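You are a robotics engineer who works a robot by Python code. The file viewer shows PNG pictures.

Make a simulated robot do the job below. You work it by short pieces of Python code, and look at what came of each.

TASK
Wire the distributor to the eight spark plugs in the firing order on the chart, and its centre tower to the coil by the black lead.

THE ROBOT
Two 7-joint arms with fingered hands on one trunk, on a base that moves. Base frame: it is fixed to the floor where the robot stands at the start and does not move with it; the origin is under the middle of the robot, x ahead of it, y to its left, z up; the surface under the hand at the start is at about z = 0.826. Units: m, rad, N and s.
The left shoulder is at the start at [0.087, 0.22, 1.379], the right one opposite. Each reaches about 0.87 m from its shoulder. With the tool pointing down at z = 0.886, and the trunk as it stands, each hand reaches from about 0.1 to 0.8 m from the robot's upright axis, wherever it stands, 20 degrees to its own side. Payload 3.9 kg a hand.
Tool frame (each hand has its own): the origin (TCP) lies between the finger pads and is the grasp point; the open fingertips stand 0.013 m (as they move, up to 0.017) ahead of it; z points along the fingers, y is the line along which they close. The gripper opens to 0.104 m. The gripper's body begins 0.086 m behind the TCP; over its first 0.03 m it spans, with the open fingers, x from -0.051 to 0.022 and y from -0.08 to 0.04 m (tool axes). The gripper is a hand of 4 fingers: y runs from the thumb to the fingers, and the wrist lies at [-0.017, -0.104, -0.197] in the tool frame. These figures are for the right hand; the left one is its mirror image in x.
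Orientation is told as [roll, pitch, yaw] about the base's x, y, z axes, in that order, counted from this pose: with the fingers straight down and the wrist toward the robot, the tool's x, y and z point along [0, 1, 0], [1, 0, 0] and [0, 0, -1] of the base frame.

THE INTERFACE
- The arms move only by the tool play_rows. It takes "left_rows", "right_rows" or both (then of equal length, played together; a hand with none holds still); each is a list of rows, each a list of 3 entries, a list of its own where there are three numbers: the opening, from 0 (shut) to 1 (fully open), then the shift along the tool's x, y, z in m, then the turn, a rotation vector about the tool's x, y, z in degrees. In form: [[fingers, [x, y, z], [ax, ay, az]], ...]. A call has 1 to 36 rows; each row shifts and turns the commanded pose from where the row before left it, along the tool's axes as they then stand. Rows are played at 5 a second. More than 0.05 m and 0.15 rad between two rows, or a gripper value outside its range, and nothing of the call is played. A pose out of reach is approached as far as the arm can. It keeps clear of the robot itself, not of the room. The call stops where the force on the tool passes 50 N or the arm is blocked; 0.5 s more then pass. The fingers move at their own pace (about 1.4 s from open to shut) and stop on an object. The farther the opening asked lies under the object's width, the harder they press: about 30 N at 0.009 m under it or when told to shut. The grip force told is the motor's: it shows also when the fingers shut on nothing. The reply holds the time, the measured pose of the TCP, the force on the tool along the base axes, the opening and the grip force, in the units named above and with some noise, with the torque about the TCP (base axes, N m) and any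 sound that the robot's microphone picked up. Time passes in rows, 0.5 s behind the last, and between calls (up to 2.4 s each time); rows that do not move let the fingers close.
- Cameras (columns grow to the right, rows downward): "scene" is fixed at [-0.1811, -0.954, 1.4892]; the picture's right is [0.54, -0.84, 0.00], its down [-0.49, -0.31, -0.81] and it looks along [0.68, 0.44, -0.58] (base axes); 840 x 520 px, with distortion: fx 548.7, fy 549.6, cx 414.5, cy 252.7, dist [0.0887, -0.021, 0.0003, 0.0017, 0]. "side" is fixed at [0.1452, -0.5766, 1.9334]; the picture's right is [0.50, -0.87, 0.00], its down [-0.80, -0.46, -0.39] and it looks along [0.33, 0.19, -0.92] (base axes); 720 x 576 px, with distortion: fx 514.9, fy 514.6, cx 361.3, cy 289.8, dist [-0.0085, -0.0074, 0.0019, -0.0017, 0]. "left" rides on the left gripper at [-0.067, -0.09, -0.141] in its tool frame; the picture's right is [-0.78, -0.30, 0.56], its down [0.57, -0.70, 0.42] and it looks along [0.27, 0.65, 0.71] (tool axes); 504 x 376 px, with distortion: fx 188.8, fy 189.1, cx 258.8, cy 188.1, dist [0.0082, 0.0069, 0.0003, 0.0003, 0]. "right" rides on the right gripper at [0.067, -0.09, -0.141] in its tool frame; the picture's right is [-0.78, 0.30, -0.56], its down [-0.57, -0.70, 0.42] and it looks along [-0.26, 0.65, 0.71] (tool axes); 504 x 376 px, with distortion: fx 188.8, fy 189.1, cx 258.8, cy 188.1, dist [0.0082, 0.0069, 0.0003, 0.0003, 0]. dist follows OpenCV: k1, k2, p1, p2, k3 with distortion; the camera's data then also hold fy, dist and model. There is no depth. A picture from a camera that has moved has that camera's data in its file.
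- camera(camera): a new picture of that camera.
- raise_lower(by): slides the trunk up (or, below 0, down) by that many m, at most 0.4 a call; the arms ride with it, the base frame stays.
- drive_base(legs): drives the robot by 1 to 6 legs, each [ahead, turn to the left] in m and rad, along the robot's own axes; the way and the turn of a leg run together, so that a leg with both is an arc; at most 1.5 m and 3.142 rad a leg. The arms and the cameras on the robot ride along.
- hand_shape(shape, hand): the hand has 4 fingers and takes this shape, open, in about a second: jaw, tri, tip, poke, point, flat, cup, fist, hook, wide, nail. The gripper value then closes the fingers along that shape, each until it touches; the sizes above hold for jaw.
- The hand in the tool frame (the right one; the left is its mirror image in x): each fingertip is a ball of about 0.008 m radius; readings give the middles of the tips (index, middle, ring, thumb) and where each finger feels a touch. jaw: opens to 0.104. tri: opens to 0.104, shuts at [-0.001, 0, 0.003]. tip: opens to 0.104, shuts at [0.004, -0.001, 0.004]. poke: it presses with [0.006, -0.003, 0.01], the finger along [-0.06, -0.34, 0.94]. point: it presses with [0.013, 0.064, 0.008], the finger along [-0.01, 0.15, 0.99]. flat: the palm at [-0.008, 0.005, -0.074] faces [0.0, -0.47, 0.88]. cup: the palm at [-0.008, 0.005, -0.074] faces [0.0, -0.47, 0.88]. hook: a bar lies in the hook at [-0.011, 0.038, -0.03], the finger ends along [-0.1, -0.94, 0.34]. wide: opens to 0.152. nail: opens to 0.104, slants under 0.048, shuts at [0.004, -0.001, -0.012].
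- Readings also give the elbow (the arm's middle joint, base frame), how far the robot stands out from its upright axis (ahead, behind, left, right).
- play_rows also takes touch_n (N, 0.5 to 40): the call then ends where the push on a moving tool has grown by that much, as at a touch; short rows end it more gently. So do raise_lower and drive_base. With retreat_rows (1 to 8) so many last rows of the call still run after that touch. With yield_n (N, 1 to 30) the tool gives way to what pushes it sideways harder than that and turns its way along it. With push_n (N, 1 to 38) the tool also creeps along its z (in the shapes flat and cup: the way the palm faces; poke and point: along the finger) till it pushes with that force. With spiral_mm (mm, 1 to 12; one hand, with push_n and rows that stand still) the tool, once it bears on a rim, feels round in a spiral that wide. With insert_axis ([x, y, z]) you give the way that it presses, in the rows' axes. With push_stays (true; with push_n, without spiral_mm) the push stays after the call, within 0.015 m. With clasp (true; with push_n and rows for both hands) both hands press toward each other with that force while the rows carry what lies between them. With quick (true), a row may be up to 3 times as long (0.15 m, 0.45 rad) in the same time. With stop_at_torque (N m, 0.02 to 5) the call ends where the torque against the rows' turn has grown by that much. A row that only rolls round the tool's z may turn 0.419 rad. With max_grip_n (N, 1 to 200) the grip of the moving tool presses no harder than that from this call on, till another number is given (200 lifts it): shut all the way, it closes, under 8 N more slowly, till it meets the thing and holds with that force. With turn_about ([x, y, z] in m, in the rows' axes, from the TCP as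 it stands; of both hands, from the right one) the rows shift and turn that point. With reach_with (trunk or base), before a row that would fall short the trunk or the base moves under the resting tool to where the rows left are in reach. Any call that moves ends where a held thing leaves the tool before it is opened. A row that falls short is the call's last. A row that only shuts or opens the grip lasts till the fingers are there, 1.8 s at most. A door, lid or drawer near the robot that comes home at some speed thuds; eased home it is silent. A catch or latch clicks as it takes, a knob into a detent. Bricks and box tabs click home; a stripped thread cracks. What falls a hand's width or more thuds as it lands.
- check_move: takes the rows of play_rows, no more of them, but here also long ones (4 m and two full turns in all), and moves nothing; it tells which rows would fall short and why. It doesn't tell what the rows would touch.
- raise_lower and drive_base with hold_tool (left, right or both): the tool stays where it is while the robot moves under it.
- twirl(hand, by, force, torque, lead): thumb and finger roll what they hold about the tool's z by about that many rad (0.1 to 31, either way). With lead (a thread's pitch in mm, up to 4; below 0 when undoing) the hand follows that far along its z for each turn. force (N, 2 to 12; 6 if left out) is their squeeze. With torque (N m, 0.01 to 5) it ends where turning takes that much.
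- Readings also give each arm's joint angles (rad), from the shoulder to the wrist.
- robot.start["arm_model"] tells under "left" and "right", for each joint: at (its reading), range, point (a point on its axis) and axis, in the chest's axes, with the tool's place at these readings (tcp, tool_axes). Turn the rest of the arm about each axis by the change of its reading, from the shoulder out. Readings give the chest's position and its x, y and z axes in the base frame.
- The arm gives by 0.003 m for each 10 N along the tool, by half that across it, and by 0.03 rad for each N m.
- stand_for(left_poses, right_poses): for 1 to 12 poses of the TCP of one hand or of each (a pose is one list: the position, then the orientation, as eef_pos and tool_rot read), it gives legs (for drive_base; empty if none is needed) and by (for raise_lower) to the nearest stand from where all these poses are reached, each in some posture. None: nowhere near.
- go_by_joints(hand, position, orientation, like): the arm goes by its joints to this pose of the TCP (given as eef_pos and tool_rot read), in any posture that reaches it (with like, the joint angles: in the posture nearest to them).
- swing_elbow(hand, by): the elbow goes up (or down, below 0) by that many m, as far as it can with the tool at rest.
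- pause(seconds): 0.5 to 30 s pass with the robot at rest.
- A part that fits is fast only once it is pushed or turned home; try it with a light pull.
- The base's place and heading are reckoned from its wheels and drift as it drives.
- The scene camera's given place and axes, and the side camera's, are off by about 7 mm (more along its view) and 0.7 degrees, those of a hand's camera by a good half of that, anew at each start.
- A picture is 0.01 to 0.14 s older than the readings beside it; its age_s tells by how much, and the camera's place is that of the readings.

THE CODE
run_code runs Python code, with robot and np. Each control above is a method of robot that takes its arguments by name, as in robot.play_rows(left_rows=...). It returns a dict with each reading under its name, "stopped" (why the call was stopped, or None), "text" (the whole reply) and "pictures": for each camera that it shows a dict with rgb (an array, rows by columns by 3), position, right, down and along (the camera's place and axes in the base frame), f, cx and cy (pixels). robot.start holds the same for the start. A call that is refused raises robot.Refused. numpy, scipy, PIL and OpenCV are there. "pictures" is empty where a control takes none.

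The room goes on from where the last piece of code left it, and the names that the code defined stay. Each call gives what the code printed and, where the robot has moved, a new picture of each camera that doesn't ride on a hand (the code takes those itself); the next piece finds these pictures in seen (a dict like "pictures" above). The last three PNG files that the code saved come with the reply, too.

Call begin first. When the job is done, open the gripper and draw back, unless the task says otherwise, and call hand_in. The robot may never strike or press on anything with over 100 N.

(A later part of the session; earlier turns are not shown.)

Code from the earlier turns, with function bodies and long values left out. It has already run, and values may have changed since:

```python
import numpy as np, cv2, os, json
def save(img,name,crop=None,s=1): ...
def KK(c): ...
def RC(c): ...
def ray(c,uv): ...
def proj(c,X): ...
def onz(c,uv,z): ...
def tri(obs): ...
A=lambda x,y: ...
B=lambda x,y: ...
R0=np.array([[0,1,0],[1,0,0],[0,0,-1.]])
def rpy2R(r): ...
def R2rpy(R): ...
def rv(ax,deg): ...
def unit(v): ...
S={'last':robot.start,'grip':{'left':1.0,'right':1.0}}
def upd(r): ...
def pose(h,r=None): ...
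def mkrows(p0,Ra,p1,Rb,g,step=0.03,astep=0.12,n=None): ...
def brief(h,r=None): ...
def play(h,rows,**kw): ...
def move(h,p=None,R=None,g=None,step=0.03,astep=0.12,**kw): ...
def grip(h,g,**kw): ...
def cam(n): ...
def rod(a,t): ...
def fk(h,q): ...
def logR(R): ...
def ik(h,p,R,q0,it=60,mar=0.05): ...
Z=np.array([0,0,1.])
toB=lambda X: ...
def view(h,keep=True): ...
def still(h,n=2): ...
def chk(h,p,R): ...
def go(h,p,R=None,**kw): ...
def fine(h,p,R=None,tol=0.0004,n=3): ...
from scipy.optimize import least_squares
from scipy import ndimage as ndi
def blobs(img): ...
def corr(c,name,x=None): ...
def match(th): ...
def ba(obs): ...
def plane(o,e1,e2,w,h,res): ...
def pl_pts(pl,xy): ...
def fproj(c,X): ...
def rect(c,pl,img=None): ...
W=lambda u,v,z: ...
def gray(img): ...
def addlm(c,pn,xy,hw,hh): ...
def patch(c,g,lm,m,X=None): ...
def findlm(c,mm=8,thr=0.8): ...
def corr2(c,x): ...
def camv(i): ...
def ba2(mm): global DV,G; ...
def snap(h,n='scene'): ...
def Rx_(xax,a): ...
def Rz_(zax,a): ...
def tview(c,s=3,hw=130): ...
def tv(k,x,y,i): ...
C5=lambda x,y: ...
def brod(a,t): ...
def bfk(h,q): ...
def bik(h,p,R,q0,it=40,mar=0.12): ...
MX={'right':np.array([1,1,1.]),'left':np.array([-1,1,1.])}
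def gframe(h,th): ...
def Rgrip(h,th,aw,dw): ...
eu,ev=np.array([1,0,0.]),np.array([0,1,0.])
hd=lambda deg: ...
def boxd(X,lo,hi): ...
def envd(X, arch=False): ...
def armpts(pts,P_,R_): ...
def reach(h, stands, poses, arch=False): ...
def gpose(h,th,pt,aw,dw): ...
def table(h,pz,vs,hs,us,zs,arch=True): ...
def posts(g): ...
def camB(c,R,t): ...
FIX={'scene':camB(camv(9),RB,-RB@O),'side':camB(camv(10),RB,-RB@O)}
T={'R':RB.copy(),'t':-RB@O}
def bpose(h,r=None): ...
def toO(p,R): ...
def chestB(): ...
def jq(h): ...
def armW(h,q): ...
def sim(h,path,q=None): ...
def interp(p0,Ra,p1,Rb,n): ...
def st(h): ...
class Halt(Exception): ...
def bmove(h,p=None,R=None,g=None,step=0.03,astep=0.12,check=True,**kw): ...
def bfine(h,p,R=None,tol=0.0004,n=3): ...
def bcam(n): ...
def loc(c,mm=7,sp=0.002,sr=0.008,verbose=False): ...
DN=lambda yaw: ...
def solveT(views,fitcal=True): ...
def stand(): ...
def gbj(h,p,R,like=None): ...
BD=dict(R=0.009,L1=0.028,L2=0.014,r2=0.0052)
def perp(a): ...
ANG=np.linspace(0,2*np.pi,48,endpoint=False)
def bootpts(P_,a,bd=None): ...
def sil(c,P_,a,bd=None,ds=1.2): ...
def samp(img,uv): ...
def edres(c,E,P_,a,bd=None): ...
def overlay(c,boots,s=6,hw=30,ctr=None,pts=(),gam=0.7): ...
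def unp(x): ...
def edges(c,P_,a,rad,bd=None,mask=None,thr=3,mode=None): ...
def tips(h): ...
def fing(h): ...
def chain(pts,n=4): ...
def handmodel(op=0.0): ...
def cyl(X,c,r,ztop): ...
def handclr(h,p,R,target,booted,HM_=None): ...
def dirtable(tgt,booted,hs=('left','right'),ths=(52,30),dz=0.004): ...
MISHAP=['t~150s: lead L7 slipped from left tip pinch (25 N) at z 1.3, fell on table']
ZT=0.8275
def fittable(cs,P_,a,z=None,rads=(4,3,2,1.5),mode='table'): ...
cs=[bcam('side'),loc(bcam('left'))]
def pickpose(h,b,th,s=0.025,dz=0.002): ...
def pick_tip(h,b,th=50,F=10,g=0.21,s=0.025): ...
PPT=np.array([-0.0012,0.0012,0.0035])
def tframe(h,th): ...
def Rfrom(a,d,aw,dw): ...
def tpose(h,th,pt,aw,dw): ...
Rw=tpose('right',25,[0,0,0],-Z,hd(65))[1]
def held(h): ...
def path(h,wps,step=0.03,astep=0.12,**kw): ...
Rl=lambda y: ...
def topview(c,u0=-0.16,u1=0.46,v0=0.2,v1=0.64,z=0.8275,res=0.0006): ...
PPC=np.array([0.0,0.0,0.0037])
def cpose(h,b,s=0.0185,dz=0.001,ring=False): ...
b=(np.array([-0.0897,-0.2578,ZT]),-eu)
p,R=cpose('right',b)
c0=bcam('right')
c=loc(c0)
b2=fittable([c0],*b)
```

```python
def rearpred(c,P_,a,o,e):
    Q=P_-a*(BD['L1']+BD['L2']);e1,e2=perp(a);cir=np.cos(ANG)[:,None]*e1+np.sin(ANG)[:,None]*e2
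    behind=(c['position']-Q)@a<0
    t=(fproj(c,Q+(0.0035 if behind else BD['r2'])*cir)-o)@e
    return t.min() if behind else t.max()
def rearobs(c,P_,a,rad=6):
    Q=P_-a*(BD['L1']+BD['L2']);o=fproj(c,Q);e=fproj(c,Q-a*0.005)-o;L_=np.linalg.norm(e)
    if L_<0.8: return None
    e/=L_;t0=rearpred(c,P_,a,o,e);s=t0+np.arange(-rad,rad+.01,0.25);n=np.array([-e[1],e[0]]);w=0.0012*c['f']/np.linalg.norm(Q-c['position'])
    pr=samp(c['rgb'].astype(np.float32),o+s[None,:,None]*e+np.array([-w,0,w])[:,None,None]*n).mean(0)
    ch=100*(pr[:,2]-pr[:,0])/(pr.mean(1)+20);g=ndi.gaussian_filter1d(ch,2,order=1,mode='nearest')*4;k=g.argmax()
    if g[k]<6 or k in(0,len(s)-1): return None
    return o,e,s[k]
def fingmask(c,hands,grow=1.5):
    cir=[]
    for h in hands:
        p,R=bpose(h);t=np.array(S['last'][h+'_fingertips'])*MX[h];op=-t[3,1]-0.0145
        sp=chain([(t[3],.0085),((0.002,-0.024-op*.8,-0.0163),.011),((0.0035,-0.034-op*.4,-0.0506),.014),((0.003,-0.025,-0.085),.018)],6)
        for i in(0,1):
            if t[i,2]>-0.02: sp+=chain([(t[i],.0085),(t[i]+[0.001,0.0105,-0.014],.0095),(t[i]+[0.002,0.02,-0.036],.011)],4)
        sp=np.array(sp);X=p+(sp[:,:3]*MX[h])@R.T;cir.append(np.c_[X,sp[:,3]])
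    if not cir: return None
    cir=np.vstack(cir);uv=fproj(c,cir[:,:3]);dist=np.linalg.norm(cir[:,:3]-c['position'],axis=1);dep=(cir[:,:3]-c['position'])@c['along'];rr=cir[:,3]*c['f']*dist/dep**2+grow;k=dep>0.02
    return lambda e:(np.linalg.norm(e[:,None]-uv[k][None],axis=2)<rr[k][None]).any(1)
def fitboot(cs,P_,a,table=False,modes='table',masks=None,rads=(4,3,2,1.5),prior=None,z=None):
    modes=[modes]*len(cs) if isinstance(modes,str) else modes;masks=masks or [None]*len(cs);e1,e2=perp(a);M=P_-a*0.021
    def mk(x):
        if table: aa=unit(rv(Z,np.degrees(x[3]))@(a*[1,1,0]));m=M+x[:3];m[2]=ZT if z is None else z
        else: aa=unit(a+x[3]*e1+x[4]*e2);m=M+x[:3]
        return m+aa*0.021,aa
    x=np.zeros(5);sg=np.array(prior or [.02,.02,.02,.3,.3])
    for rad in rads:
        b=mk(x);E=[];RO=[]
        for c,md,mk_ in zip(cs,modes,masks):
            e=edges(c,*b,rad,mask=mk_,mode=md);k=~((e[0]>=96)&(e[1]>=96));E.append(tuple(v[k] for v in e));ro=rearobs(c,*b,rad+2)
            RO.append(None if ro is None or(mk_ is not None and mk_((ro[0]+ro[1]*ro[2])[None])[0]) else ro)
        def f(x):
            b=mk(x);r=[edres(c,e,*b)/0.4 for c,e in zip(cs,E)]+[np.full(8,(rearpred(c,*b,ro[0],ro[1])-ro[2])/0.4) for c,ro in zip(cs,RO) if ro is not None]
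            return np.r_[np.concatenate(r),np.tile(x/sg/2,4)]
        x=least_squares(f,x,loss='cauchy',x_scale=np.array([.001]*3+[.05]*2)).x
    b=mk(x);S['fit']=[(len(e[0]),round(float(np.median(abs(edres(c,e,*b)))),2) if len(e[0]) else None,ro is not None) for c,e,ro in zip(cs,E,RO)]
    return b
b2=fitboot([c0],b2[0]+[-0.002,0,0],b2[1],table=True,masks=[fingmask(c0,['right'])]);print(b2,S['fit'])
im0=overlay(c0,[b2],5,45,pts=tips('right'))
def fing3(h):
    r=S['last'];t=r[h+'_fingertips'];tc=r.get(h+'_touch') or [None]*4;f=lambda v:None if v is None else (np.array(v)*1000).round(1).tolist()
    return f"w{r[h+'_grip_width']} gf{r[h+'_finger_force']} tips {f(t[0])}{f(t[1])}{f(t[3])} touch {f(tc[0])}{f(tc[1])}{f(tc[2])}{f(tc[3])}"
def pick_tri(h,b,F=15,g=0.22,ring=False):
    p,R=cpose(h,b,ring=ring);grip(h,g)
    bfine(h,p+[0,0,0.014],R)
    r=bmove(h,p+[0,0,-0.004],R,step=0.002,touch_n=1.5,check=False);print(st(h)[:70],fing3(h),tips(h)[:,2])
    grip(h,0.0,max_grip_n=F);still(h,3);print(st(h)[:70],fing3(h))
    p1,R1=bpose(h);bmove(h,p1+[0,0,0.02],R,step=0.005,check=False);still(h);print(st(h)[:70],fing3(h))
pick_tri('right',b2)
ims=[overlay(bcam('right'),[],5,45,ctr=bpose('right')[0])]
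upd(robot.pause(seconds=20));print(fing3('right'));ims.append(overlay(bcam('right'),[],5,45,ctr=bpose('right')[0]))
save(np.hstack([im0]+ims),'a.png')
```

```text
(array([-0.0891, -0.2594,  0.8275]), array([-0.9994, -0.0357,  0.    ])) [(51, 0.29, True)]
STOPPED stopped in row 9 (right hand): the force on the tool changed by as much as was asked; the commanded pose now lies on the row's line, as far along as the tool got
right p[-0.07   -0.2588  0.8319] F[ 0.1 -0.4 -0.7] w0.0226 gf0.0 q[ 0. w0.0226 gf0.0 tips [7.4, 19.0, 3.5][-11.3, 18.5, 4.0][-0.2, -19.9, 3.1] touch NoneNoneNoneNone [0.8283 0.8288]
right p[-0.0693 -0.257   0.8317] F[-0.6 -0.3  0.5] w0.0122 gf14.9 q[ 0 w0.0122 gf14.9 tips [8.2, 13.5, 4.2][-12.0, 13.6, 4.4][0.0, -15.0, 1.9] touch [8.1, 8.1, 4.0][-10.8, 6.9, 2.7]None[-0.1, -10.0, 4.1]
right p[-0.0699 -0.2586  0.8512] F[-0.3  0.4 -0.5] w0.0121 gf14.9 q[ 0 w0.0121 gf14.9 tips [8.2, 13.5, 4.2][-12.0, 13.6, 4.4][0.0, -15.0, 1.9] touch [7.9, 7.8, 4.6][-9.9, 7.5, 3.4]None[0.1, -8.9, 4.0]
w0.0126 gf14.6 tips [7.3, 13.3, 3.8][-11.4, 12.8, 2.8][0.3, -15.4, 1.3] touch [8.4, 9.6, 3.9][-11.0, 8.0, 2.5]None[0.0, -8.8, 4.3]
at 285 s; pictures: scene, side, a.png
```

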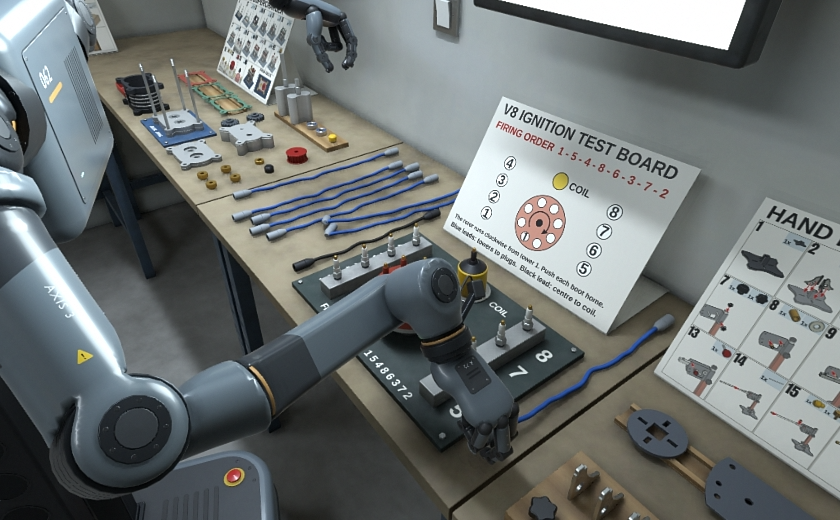

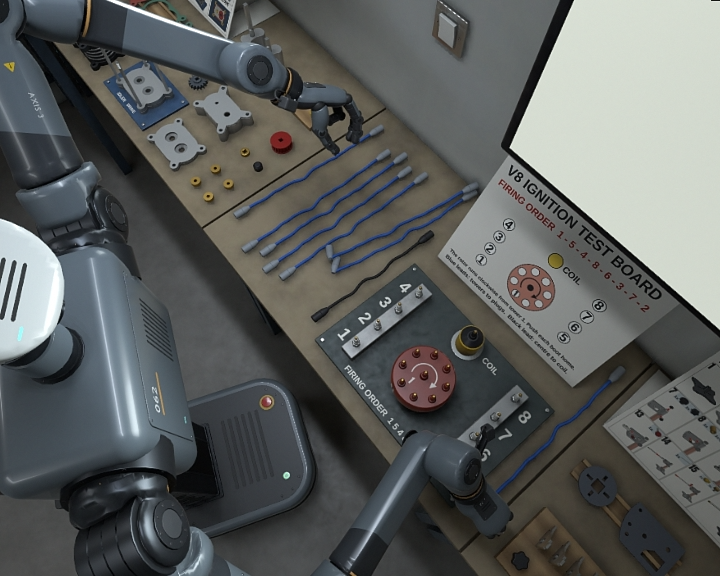

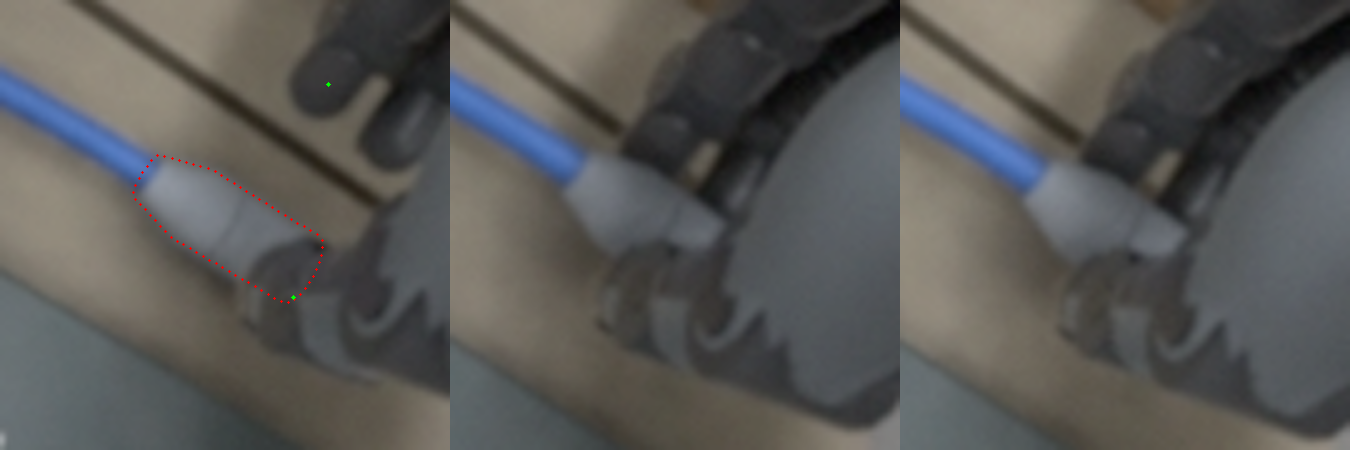

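```python
pL,RL=tpose('left',25,[0.05,0.2,1.06],-Z,hd(-80))
gbj('left',pL,RL,like=[0.5,0.8,-1.0,2.0,0.3,-1.2,1.6]);print(st('left'));grip('left',0.42)
p,R=bpose('right')
path('right',[([-0.04,-0.258,0.97],R)],0.02);print(st('right'),fing3('right'))
r=upd(robot.raise_lower(by=0.10));print(r['stopped'],stand());print(st('right'),fing3('right'))
RC_=lambda yaw,pitch:rv(Z,yaw)@rv(ev,-pitch)@R0
path('right',[([0.02,-0.258,1.17],RC_(-50,10))],0.02);print(st('right'),fing3('right'))
```

```text
left p[0.0489 0.1993 1.0634] F[ 0.7 -0.6  0.2] w0.0259 gf0.1 q[ 0.4  0.9 -0.7  2.4  0.3 -1.6  1.8] elb[-0.13  0.6   1.11] clr0.205 stop=None
right p[-0.0383 -0.2589  0.9699] F[-0.   0.6 -0.1] w0.0126 gf15.3 q[ 0.5  0.8 -0.6  1.8  0.3 -1.9  1.7] elb[-0.4  -0.19  1.1 ] clr0.144 stop=None w0.0126 gf15.3 tips [8.5, 13.6, 3.9][-11.4, 13.0, 4.1][0.3, -14.5, 2.2] touch [8.6, 8.3, 2.6][-9.7, 7.2, 2.2]None[0.3, -9.9, 3.0]
None (np.float64(-0.4707030754344072), np.float64(0.26573276659862877), np.float64(-20.508958877727565), np.float64(1.3711802516651121))
right p[-0.0376 -0.2607  1.0705] F[ 0.6  1.  -0.3] w0.0121 gf15.3 q[ 0.5  0.8 -0.6  1.8  0.3 -1.9  1.7] elb[-0.4  -0.19  1.2 ] clr0.242 stop=None w0.0121 gf15.3 tips [8.5, 13.6, 3.9][-11.4, 13.0, 4.1][0.3, -14.5, 2.2] touch [8.3, 7.9, 3.8][-11.2, 6.9, 2.5]None[0.8, -10.2, 3.7]
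right p[ 0.021  -0.2554  1.1689] F[-0.3 -0.   0.4] w0.0121 gf15.1 q[ 0.6  1.  -0.6  1.9  0.4 -1.5  1.2] elb[-0.41 -0.22  1.25] clr0.244 stop=None w0.0121 gf15.1 tips [8.5, 13.6, 3.9][-11.4, 13.0, 4.1][0.3, -14.5, 2.2] touch [7.4, 7.9, 4.1][-11.6, 7.2, 2.1]None[0.9, -10.1, 3.5]
at 295 s; pictures: scene, side
```

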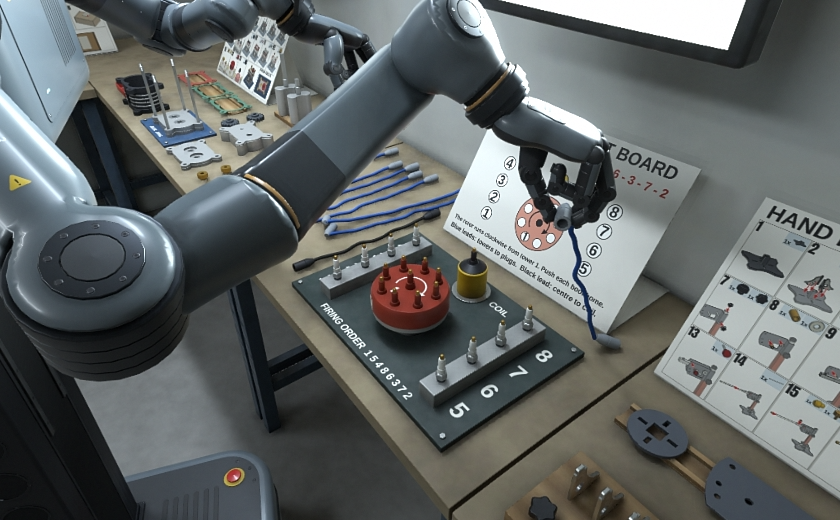

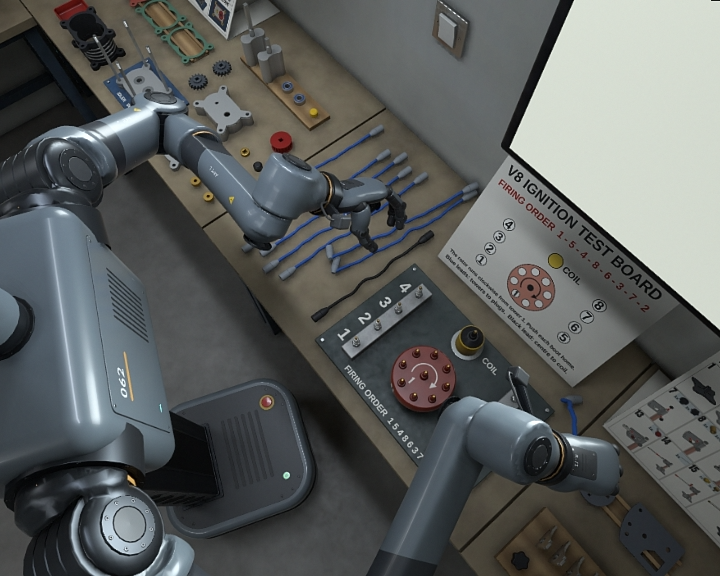

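```python
cr=bcam('right');cl=bcam('left');cs_=bcam('scene')
a=np.hstack([cr['rgb'],cl['rgb'],cs_['rgb'][10:386,470:720]])
save(a,'a.png',s=1.4)
```

```text
at 297 s; pictures: a.png
```

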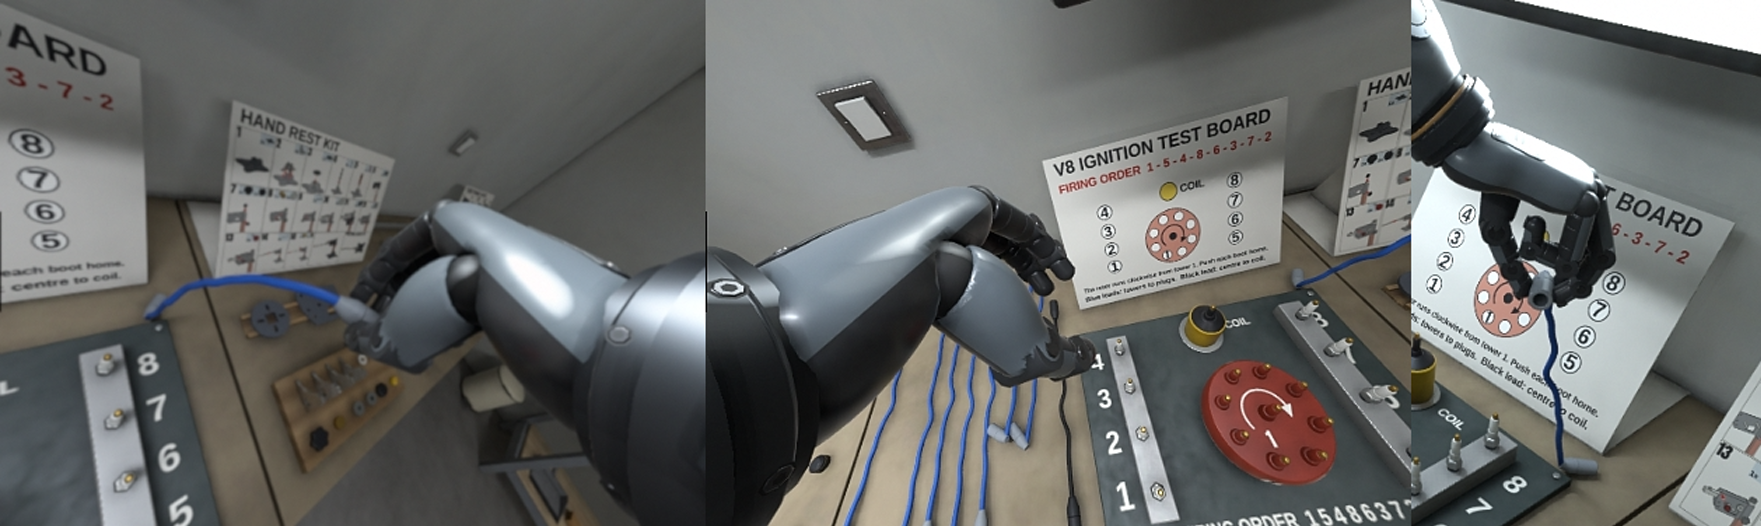

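```python
path('right',[([0.02,-0.27,1.27],RC_(-50,20)),([0.0,-0.27,1.37],RC_(-50,30))],0.015);print(st('right'),fing3('right'))
path('right',[([0.0,-0.2,1.38],RC_(-20,30))],0.015,0.06);print(st('right'),fing3('right'))
upd(robot.pause(seconds=2))
cr=bcam('right');cl=bcam('left')
save(np.hstack([cr['rgb'],cl['rgb']]),'a.png',s=1.4)
```

```text
right p[-0.0021 -0.2701  1.3708] F[-0.2 -0.4 -1.5] w0.0121 gf15.1 q[ 0.7  1.1 -0.4  2.1  0.3 -1.6  1.2] elb[-0.41 -0.25  1.31] clr0.294 stop=None w0.0121 gf15.1 tips [8.5, 13.6, 3.9][-11.4, 13.0, 4.1][0.3, -14.5, 2.2] touch [8.3, 7.7, 4.1][-11.9, 6.4, 2.7]None[1.6, -10.2, 4.1]
right p[-0.0014 -0.1999  1.3793] F[-0.1  0.2 -0.5] w0.012 gf14.5 q[ 0.5  1.2 -0.1  2.3  0.7 -1.3  0.9] elb[-0.45 -0.25  1.3 ] clr0.327 stop=None w0.012 gf14.5 tips [8.5, 13.6, 3.9][-11.4, 13.0, 4.1][0.3, -14.5, 2.2] touch [8.6, 7.4, 5.3][-11.0, 6.8, 2.2]None[0.9, -9.0, 3.9]
at 305 s; pictures: scene, side, a.png
```

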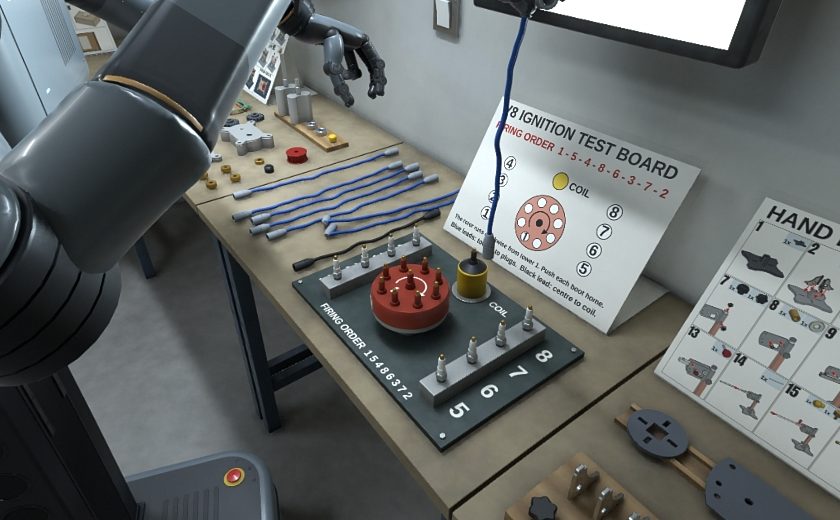

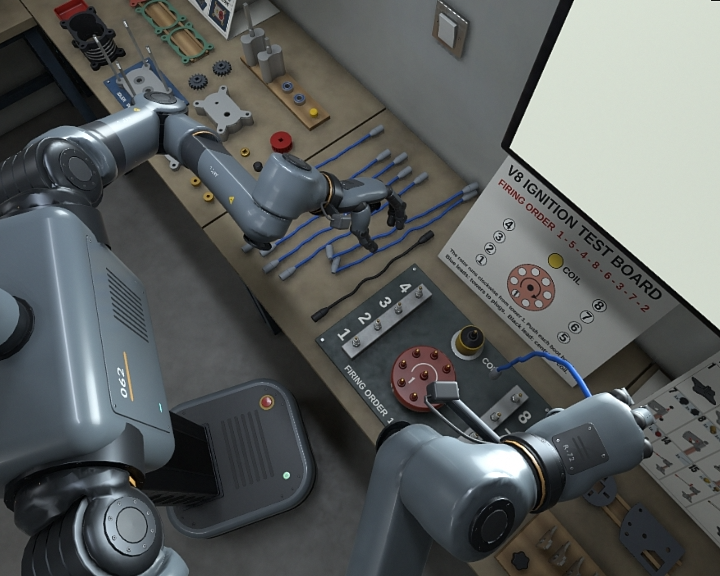

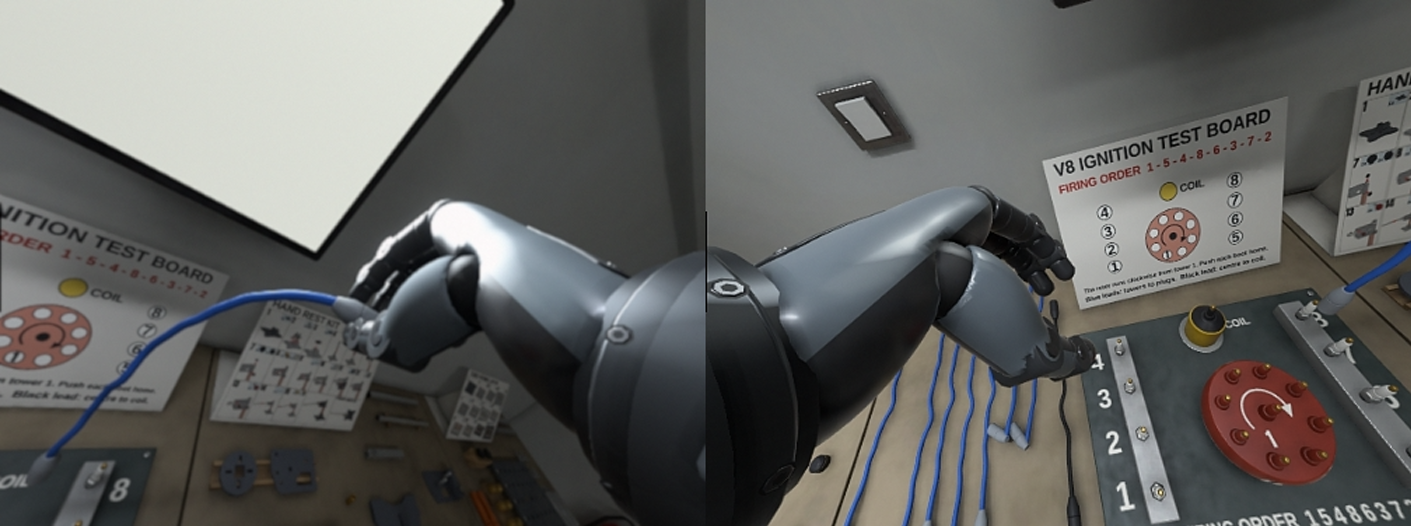

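```python
cs_=dict(FIX['scene'],rgb=seen['scene']['rgb']);cd=dict(FIX['side'],rgb=seen['side']['rgb']);cl=loc(cl)
X,e=tri([(cs_,(487,246)),(cl,(449,216)),(cd,(491,371))]);print(X,e)
hb=fitboot([cs_,cl,cd],X-0.021*Z,-Z,modes='any',rads=(3,2,1.5));print(hb,S['fit'])
save(np.hstack([overlay(c,[hb],6,25) for c in(cs_,cl,cd)]),'a.png')
p,R=bpose('right');root=p+R@np.array([0.0235,0,0.0037]);t0=R[:,0];print(root,t0)
from scipy.optimize import minimize
NS=20
def rodpts(x,root,t0,L_):
    T_=x.reshape(NS,3);T_=T_/np.linalg.norm(T_,axis=1)[:,None];return root+np.vstack([np.zeros(3),np.cumsum(T_*L_/NS,0)]),T_
def rodsolve(root,t0,Lg,end=None,init=None,L_=0.375,tipw=0.12,t1=None):
    ds=L_/NS
    def E(x):
        X=x.reshape(NS,3);nr=np.linalg.norm(X,axis=1)[:,None];T_=X/nr;Pn=root+np.cumsum(T_*ds,0)
        D=np.diff(np.vstack([t0,T_]),axis=0);e=0.5*(D**2).sum()/ds;g=D/ds;g[:-1]-=D[1:]/ds
        w=np.full(NS,ds);w[-1]=ds/2+(tipw if end is None else 0);e+=(w*Pn[:,2]).sum()/Lg**3;gp=np.zeros((NS,3));gp[:,2]=w/Lg**3
        if end is not None: r=Pn[-1]-end;e+=2e5*r@r;gp[-1]+=4e5*r
        g=g+ds*np.cumsum(gp[::-1],0)[::-1];g=(g-T_*(g*T_).sum(1)[:,None])/nr;return e,g.ravel()
    x0=np.tile(t0,(NS,1))+0.01 if init is None else init
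    s=minimize(E,x0.ravel(),jac=True,method='L-BFGS-B',options=dict(maxiter=3000,ftol=1e-14,gtol=1e-7));return rodpts(s.x,root,t0,L_)
print('hinge',hb[0]-0.042*hb[1])
for Lg in(0.1,0.13,0.16,0.2):
    print(Lg,rodsolve(root,t0,Lg)[0][-1])
```

```text
[ 0.0802 -0.0842  1.0053] [0.0027, 0.0013, 0.0033]
(array([ 0.0824, -0.0887,  0.9871]), array([-0.0042, -0.0149, -0.9999])) [(52, 0.16, True), (52, 0.24, True), (28, 0.21, True)]
[ 0.0086 -0.1788  1.3761] [0.3443 0.9389 0.0026]
hinge [ 0.0826 -0.0881  1.0291]
0.1 [ 0.029  -0.1232  1.0198]
0.13 [ 0.0428 -0.0854  1.0346]
0.16 [ 0.0596 -0.0397  1.0543]
0.2 [0.0836 0.0258 1.0921]
at 305 s; pictures: a.png
```

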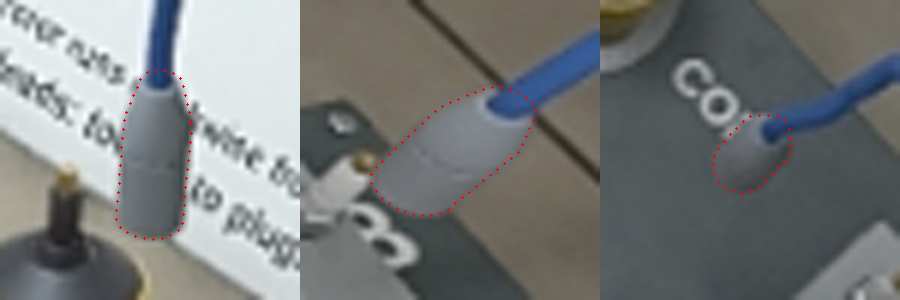

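```python
def arch(a,b,Lg=0.135,tilt=0.3,L_=0.375):
    a=np.array(a,float);b=np.array(b,float);e=unit((b-a)*[1,1,0]);n=np.cross(Z,e);s=(np.arange(NS)+.5)/NS*np.pi
    init=np.cos(s)[:,None]*(Z*np.cos(tilt)+n*np.sin(tilt))+np.sin(s)[:,None]*e*0.7
    return rodsolve(a,Z,Lg,b,init,L_)
for Lg in(0.125,0.15):
  for D in(0.13,0.19):
    for nm,za,zb in[('root on tower',0.957,0.927),('root on plug',0.927,0.957)]:
        X,T_=arch([0,0,za],[D,0,zb],Lg);print(Lg,D,nm,'pts',X[[2,4,7,10,13,16,18]].round(3).tolist(),'end dir',(-T_[-1]).round(2))
print(rodsolve(np.array([0,0,0.957]),unit([0.05,0,1]),0.135)[0][::4])
```

```text
0.125 0.13 root on tower pts [[0.001, 0.014, 0.991], [0.005, 0.042, 1.015], [0.026, 0.093, 1.023], [0.062, 0.125, 0.998], [0.101, 0.117, 0.96], [0.124, 0.074, 0.934], [0.129, 0.037, 0.928]] end dir [-0.02  1.    0.01]
0.125 0.13 root on plug pts [[-0.003, 0.014, 0.961], [-0.004, 0.043, 0.985], [0.009, 0.095, 0.997], [0.049, 0.13, 0.982], [0.097, 0.12, 0.959], [0.125, 0.074, 0.948], [0.131, 0.037, 0.95]] end dir [ 0.03  0.98 -0.18]
0.125 0.19 root on tower pts [[0.004, 0.012, 0.992], [0.015, 0.036, 1.018], [0.048, 0.079, 1.031], [0.093, 0.106, 1.015], [0.138, 0.101, 0.983], [0.169, 0.067, 0.953], [0.182, 0.035, 0.938]] end dir [-0.22  0.93  0.29]
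0.125 0.19 root on plug pts [[0.001, 0.013, 0.962], [0.007, 0.039, 0.988], [0.032, 0.085, 1.005], [0.078, 0.115, 0.998], [0.129, 0.109, 0.979], [0.166, 0.07, 0.964], [0.181, 0.036, 0.959]] end dir [-0.24  0.97  0.04]
0.15 0.13 root on tower pts [[0.002, 0.0, 0.994], [0.011, 0.0, 1.031], [0.046, 0.0, 1.074], [0.099, 0.0, 1.085], [0.143, 0.0, 1.052], [0.154, 0.0, 0.998], [0.145, 0.0, 0.961]] end dir [0.41 0.   0.91]
0.15 0.13 root on plug pts [[-0.003, -0.0, 0.964], [-0.006, -0.0, 1.002], [0.007, -0.0, 1.056], [0.05, -0.0, 1.09], [0.103, -0.0, 1.079], [0.132, -0.0, 1.031], [0.134, -0.0, 0.994]] end dir [ 0.13 -0.    0.99]
0.15 0.19 root on tower pts [[0.004, -0.0, 0.994], [0.016, -0.0, 1.03], [0.054, -0.0, 1.07], [0.109, -0.0, 1.078], [0.157, -0.0, 1.051], [0.183, -0.0, 1.001], [0.189, -0.0, 0.964]] end dir [-0.02 -0.    1.  ]
0.15 0.19 root on plug pts [[-0.001, 0.0, 0.964], [0.003, 0.0, 1.002], [0.026, 0.0, 1.052], [0.074, 0.0, 1.08], [0.128, 0.0, 1.069], [0.166, 0.0, 1.028], [0.181, 0.0, 0.993]] end dir [-0.24  0.    0.97]
[[0.     0.     0.957 ]
 [0.0628 0.     0.9822]
 [0.1174 0.     0.9328]
 [0.1451 0.     0.8633]
 [0.1604 0.     0.7899]
 [0.1714 0.     0.7158]]
at 305 s; pictures: none, as the robot has not moved
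```

```python
def hang_fit(h,b,others=('scene',),wait=0,hands=None,rads=(4,3,2,1.5),modes='any'):
    if wait: upd(robot.pause(seconds=wait))
    cs=[bcam(h)]+[bcam(n) for n in others];cs=[loc(c) if c['name'] in('left','right') else c for c in cs]
    b=fitboot(cs,*b,modes=modes,masks=[fingmask(c,hands or [h]) for c in cs],rads=rads,prior=[.02,.02,.02,.15,.15]);return b,cs
def tooloff(c):
    # where the tool truly is, minus where the readings put it (from a located hand picture)
    c0=camB(corr(c['raw'],c['name']),T['R'],T['t']);dR=RC(c).T@RC(c0);p=c['tp']+c['tR']@PPT
    return c['position']+dR@(p-c0['position'])-p,dR
TH=20;dW=hd(-90)
p,R=tpose('left',TH,hb[0]+0.022*Z,-Z,dW)
path('left',[(p-0.09*dW+[0,0,0.03],R),(p-0.045*dW,R)],0.025);print(st('left'))
hb,cs=hang_fit('left',hb,wait=2);print(hb,S['fit'],cs[0]['nlm'],tooloff(cs[0])[0])
hb2,cs=hang_fit('left',hb,wait=0.5);print(hb2,S['fit'])
save(np.hstack([overlay(c,[hb2],5,50,pts=tips('left')) for c in cs]),'a.png')
```

```text
left p[ 0.0804 -0.044   1.0122] F[-1.  -0.1  0.2] w0.0426 gf0.2 q[ 0.8  0.2 -1.1  1.4  0.2 -1.2  1.8] elb[-0.1   0.38  1.19] clr0.170 stop=None
(array([ 0.0757, -0.0872,  0.9834]), array([-0.0161,  0.0043, -0.9999])) [(62, 0.28, True), (51, 0.25, True)] 37 [-0.0003  0.0012  0.0007]
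(array([ 0.0755, -0.0871,  0.9831]), array([-0.0231,  0.0037, -0.9997])) [(64, 0.3, True), (51, 0.23, True)]
at 311 s; pictures: scene, side, a.png
```

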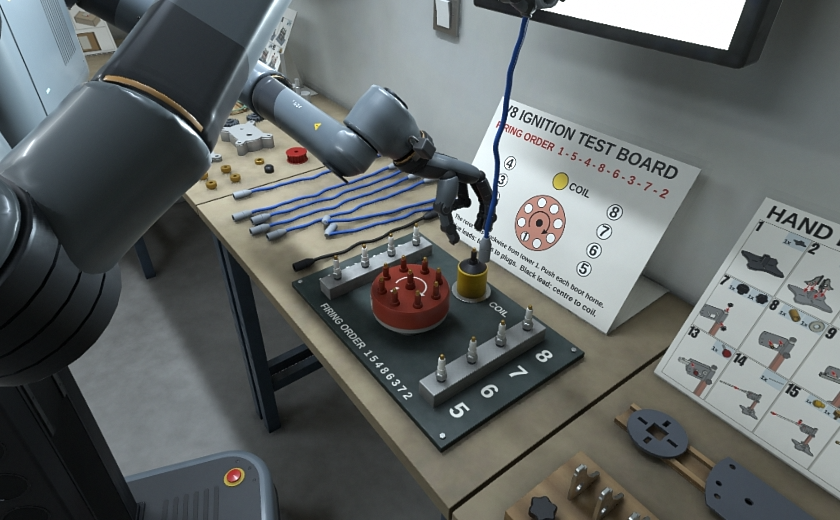

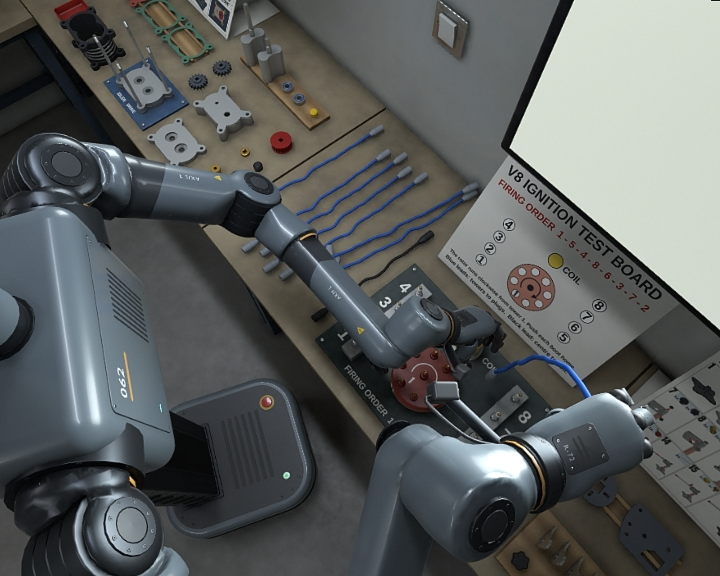

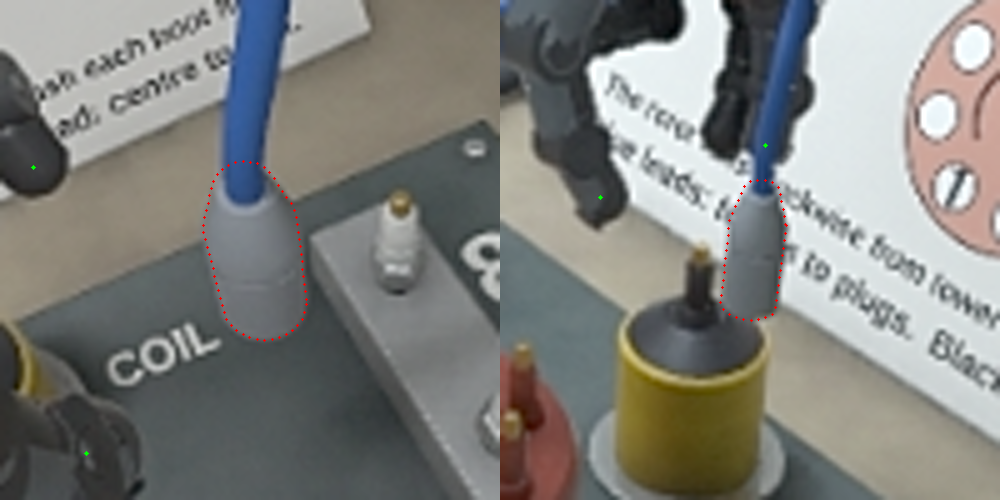

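```python
best=[]
for Lt in(0.038,0.039,0.040,0.041,0.042):
  for L1 in(0.026,0.028,0.030):
    for r2 in(0.0045,0.0052):
        BD.update(L1=L1,L2=Lt-L1,r2=r2,R=0.0084);b=fitboot(cs,*hb2,modes='any',rads=(2,1.5))
        rs=np.concatenate([edres(c,tuple(v[~((e[0]>=96)&(e[1]>=96))] for v in e),*b) for c in cs for e in[edges(c,*b,1.5,mode='any')]])
        ro=[rearpred(c,*b,o[0],o[1])-o[2] for c in cs for o in[rearobs(c,*b)]]
        best.append((np.mean(np.log1p((rs/0.3)**2))+0.1*np.sum(np.square(ro)),Lt,L1,r2,rs.mean(),np.round(ro,2)))
best.sort(key=lambda t:t[0]);print(*best[:4],sep='\n')
_,Lt,L1,r2=best[0][:4];BD.update(L1=L1,L2=Lt-L1,r2=r2)
hb=fitboot(cs,*hb2,modes='any',rads=(2,1.5));print(hb,S['fit']);im0=[overlay(c,[hb],5,36) for c in cs]
off=tooloff(cs[0])[0]
p,R=tpose('left',TH,hb[0]+0.022*Z-off,-Z,dW)
bmove('left',p-0.012*dW,R,step=0.012);bfine('left',p,R,tol=0.0007,n=2);print(st('left'),fing3('left'))
c1=bcam('left')
grip('left',0.0,max_grip_n=7);still('left',3);print(fing3('left'))
grip('left',0.0,max_grip_n=15);still('left',2);print(fing3('left'))
b3,cs3=hang_fit('left',hb);print(b3,S['fit'])
save(np.vstack([np.hstack(im0+[overlay(c1,[hb],5,36)]),np.hstack([overlay(c,[b3],5,36) for c in cs3]+[overlay(cs3[0],[],5,36,ctr=b3[0]+0.02*Z)])]),'a.png')
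```

```text
(np.float64(0.700405221436626), 0.042, 0.03, 0.0045, np.float64(-0.20940170940150257), array([ 0.25, -0.5 ]))
(np.float64(0.711786455590829), 0.041, 0.03, 0.0045, np.float64(-0.21491228070153132), array([ 0.  , -0.75]))
(np.float64(0.7400515317735846), 0.042, 0.03, 0.0052, np.float64(-0.1929824561401702), array([ 0. , -0.5]))
(np.float64(0.758013972098763), 0.041, 0.03, 0.0052, np.float64(-0.16885964912264556), array([ 0.  , -0.75]))
(array([ 0.0755, -0.0871,  0.9832]), array([-0.0215,  0.0067, -0.9997])) [(64, 0.25, True), (53, 0.22, True)]
left p[ 0.075  -0.0866  1.0084] F[-1.  -0.2  0.3] w0.0426 gf0.1 q[ 0.9  0.1 -1.2  1.2  0.2 -1.2  1.8] elb[-0.11  0.34  1.2 ] clr0.166 stop=None w0.0426 gf0.1 tips [-9.2, 29.5, 4.6][11.1, 29.1, 4.1][0.0, -30.1, 2.3] touch NoneNoneNoneNone
w0.0052 gf7.1 tips [-8.6, 14.3, 4.6][10.7, 1.8, 2.3][0.6, -12.3, 2.5] touch [-6.2, 9.0, 6.0]NoneNone[-2.3, -7.4, 5.7]
w0.0036 gf15.4 tips [-7.9, 14.0, 5.4][10.8, -0.8, -0.1][-0.1, -9.4, 1.4] touch [-5.5, 9.4, 5.3]NoneNone[-0.6, -5.1, 4.9]
(array([ 0.0702, -0.0951,  0.9932]), array([-0.0199, -0.4354, -0.9   ])) [(18, 0.25, False), (15, 0.25, False)]
at 318 s; pictures: scene, side, a.png
```

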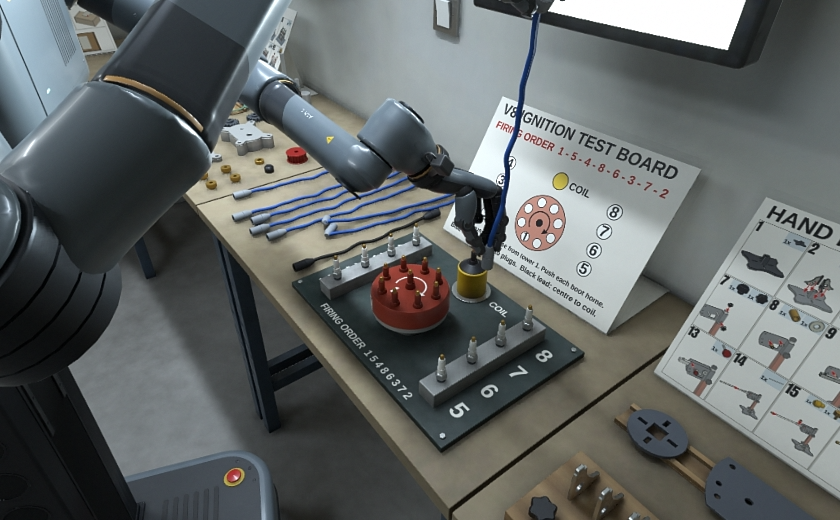

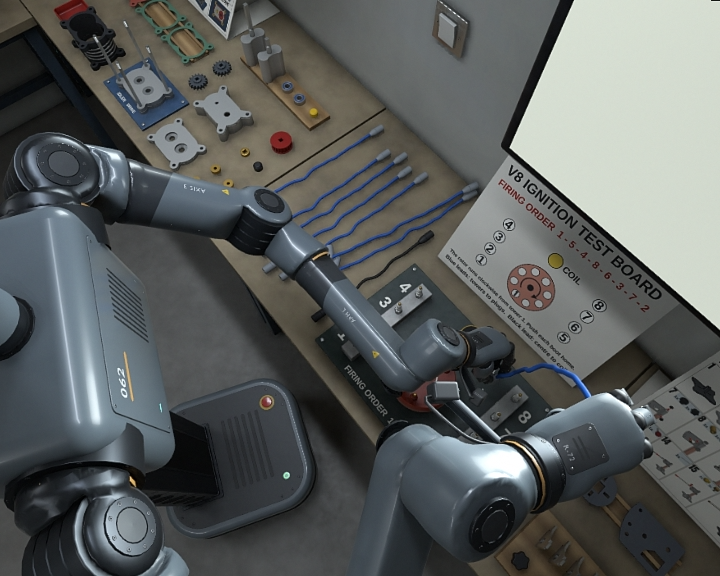

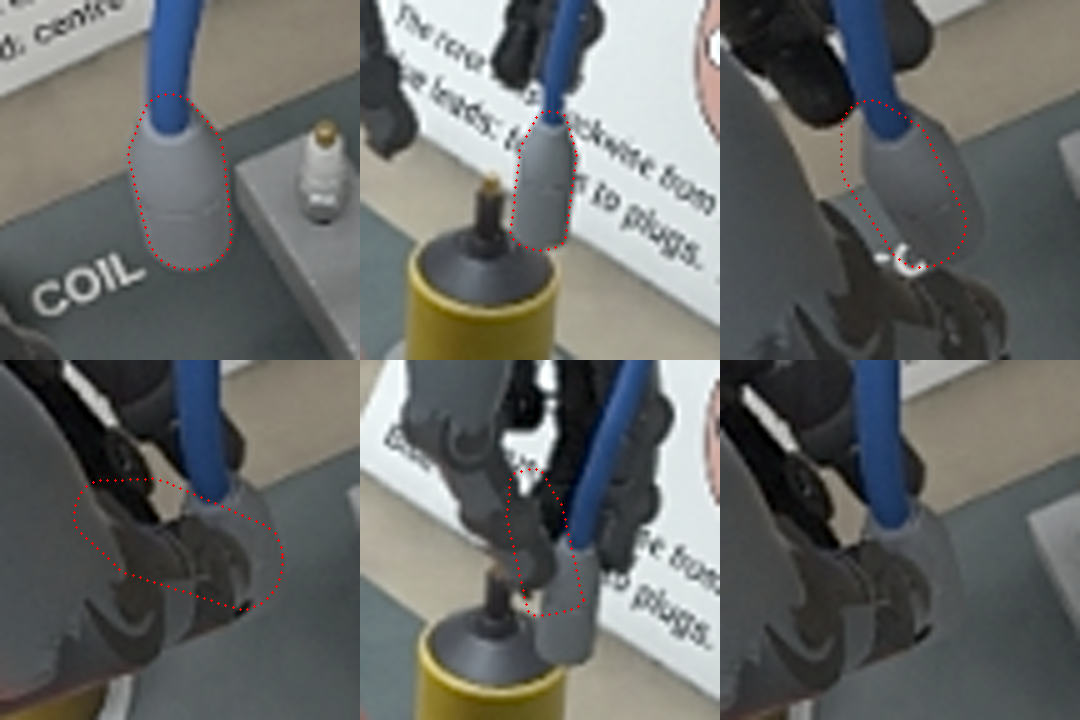

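```python
grip('left',0.42);p,R=bpose('left')
bmove('left',p-0.045*dW,R,step=0.015)
hb,cs=hang_fit('left',hb,wait=3,rads=(6,4,3,2,1.5));print(hb,S['fit']);print(fing3('right'))
save(np.hstack([overlay(c,[hb],5,36) for c in cs]+[cs[0]['rgb'][:360,140:500]]),'a.png')
```

```text
(array([ 0.0677, -0.0908,  0.9911]), array([-0.1944, -0.1959, -0.9611])) [(20, 0.33, False), (42, 0.44, False)]
w0.0104 gf15.3 tips [7.5, 11.3, 3.4][-11.5, 12.8, 3.3][-1.2, -14.6, 2.9] touch [5.2, 7.2, 6.0][-10.2, 7.6, 1.8]None[-0.5, -7.9, 3.6]
at 324 s; pictures: scene, side, a.png
```

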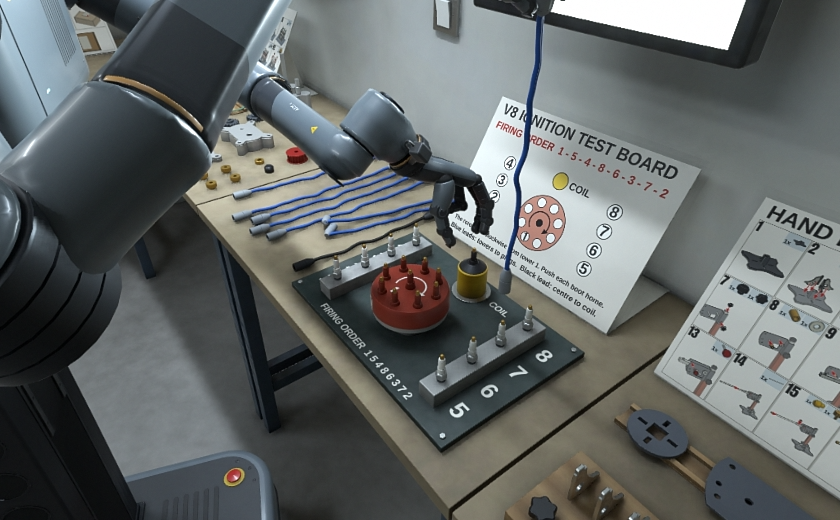

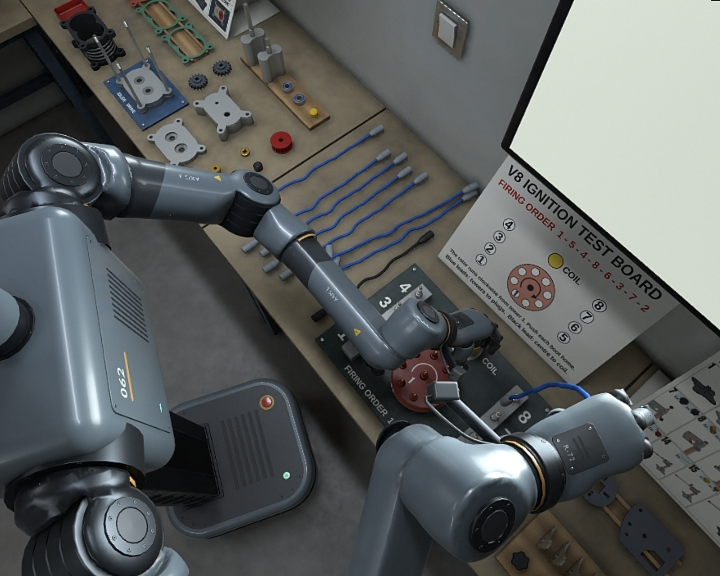

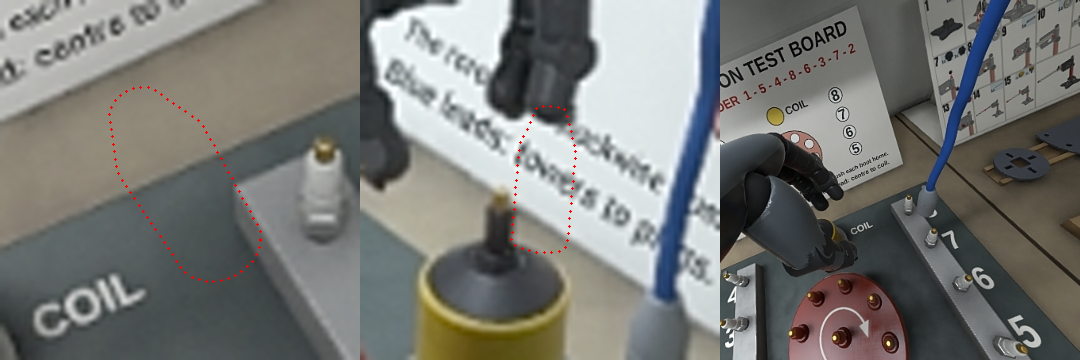

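```python
c0=bcam('right')
p,R=bpose('right');ax=unit(np.cross(R[:,0],-Z));R2=rv(ax,75)@R;print(R2[:,0],R2[:,2])
try: bmove('right',p+[0.02,0.07,0.06],R2,astep=0.13)
except Halt as e:
    print(e);R2=rv(ax,55)@R;bmove('right',p+[0.0,0.04,0.05],R2,astep=0.13)
print(st('right'),fing3('right'))
c1=bcam('right')
save(np.hstack([overlay(c,[],5,50,ctr=c['tp']) for c in(c0,c1)]),'a.png')
```

```text
[ 0.09    0.2453 -0.9653] [ 0.1869 -0.9561 -0.2256]
right p[ 0.0211 -0.1305  1.4389] F[ 0.1 -1.2 -0.2] w0.0128 gf10.5 q[ 1.3  1.1 -1.1  2.2  0.2 -1.7  0.2] elb[-0.33 -0.23  1.4 ] clr0.270 stop=None w0.0128 gf10.5 tips [8.5, 12.3, 2.6][-10.8, 13.2, 2.3][-1.2, -14.6, 2.9] touch [5.7, 7.4, 5.9][-10.2, 8.2, 1.5]None[-1.0, -7.8, 4.1]
at 327 s; pictures: scene, side, a.png
```

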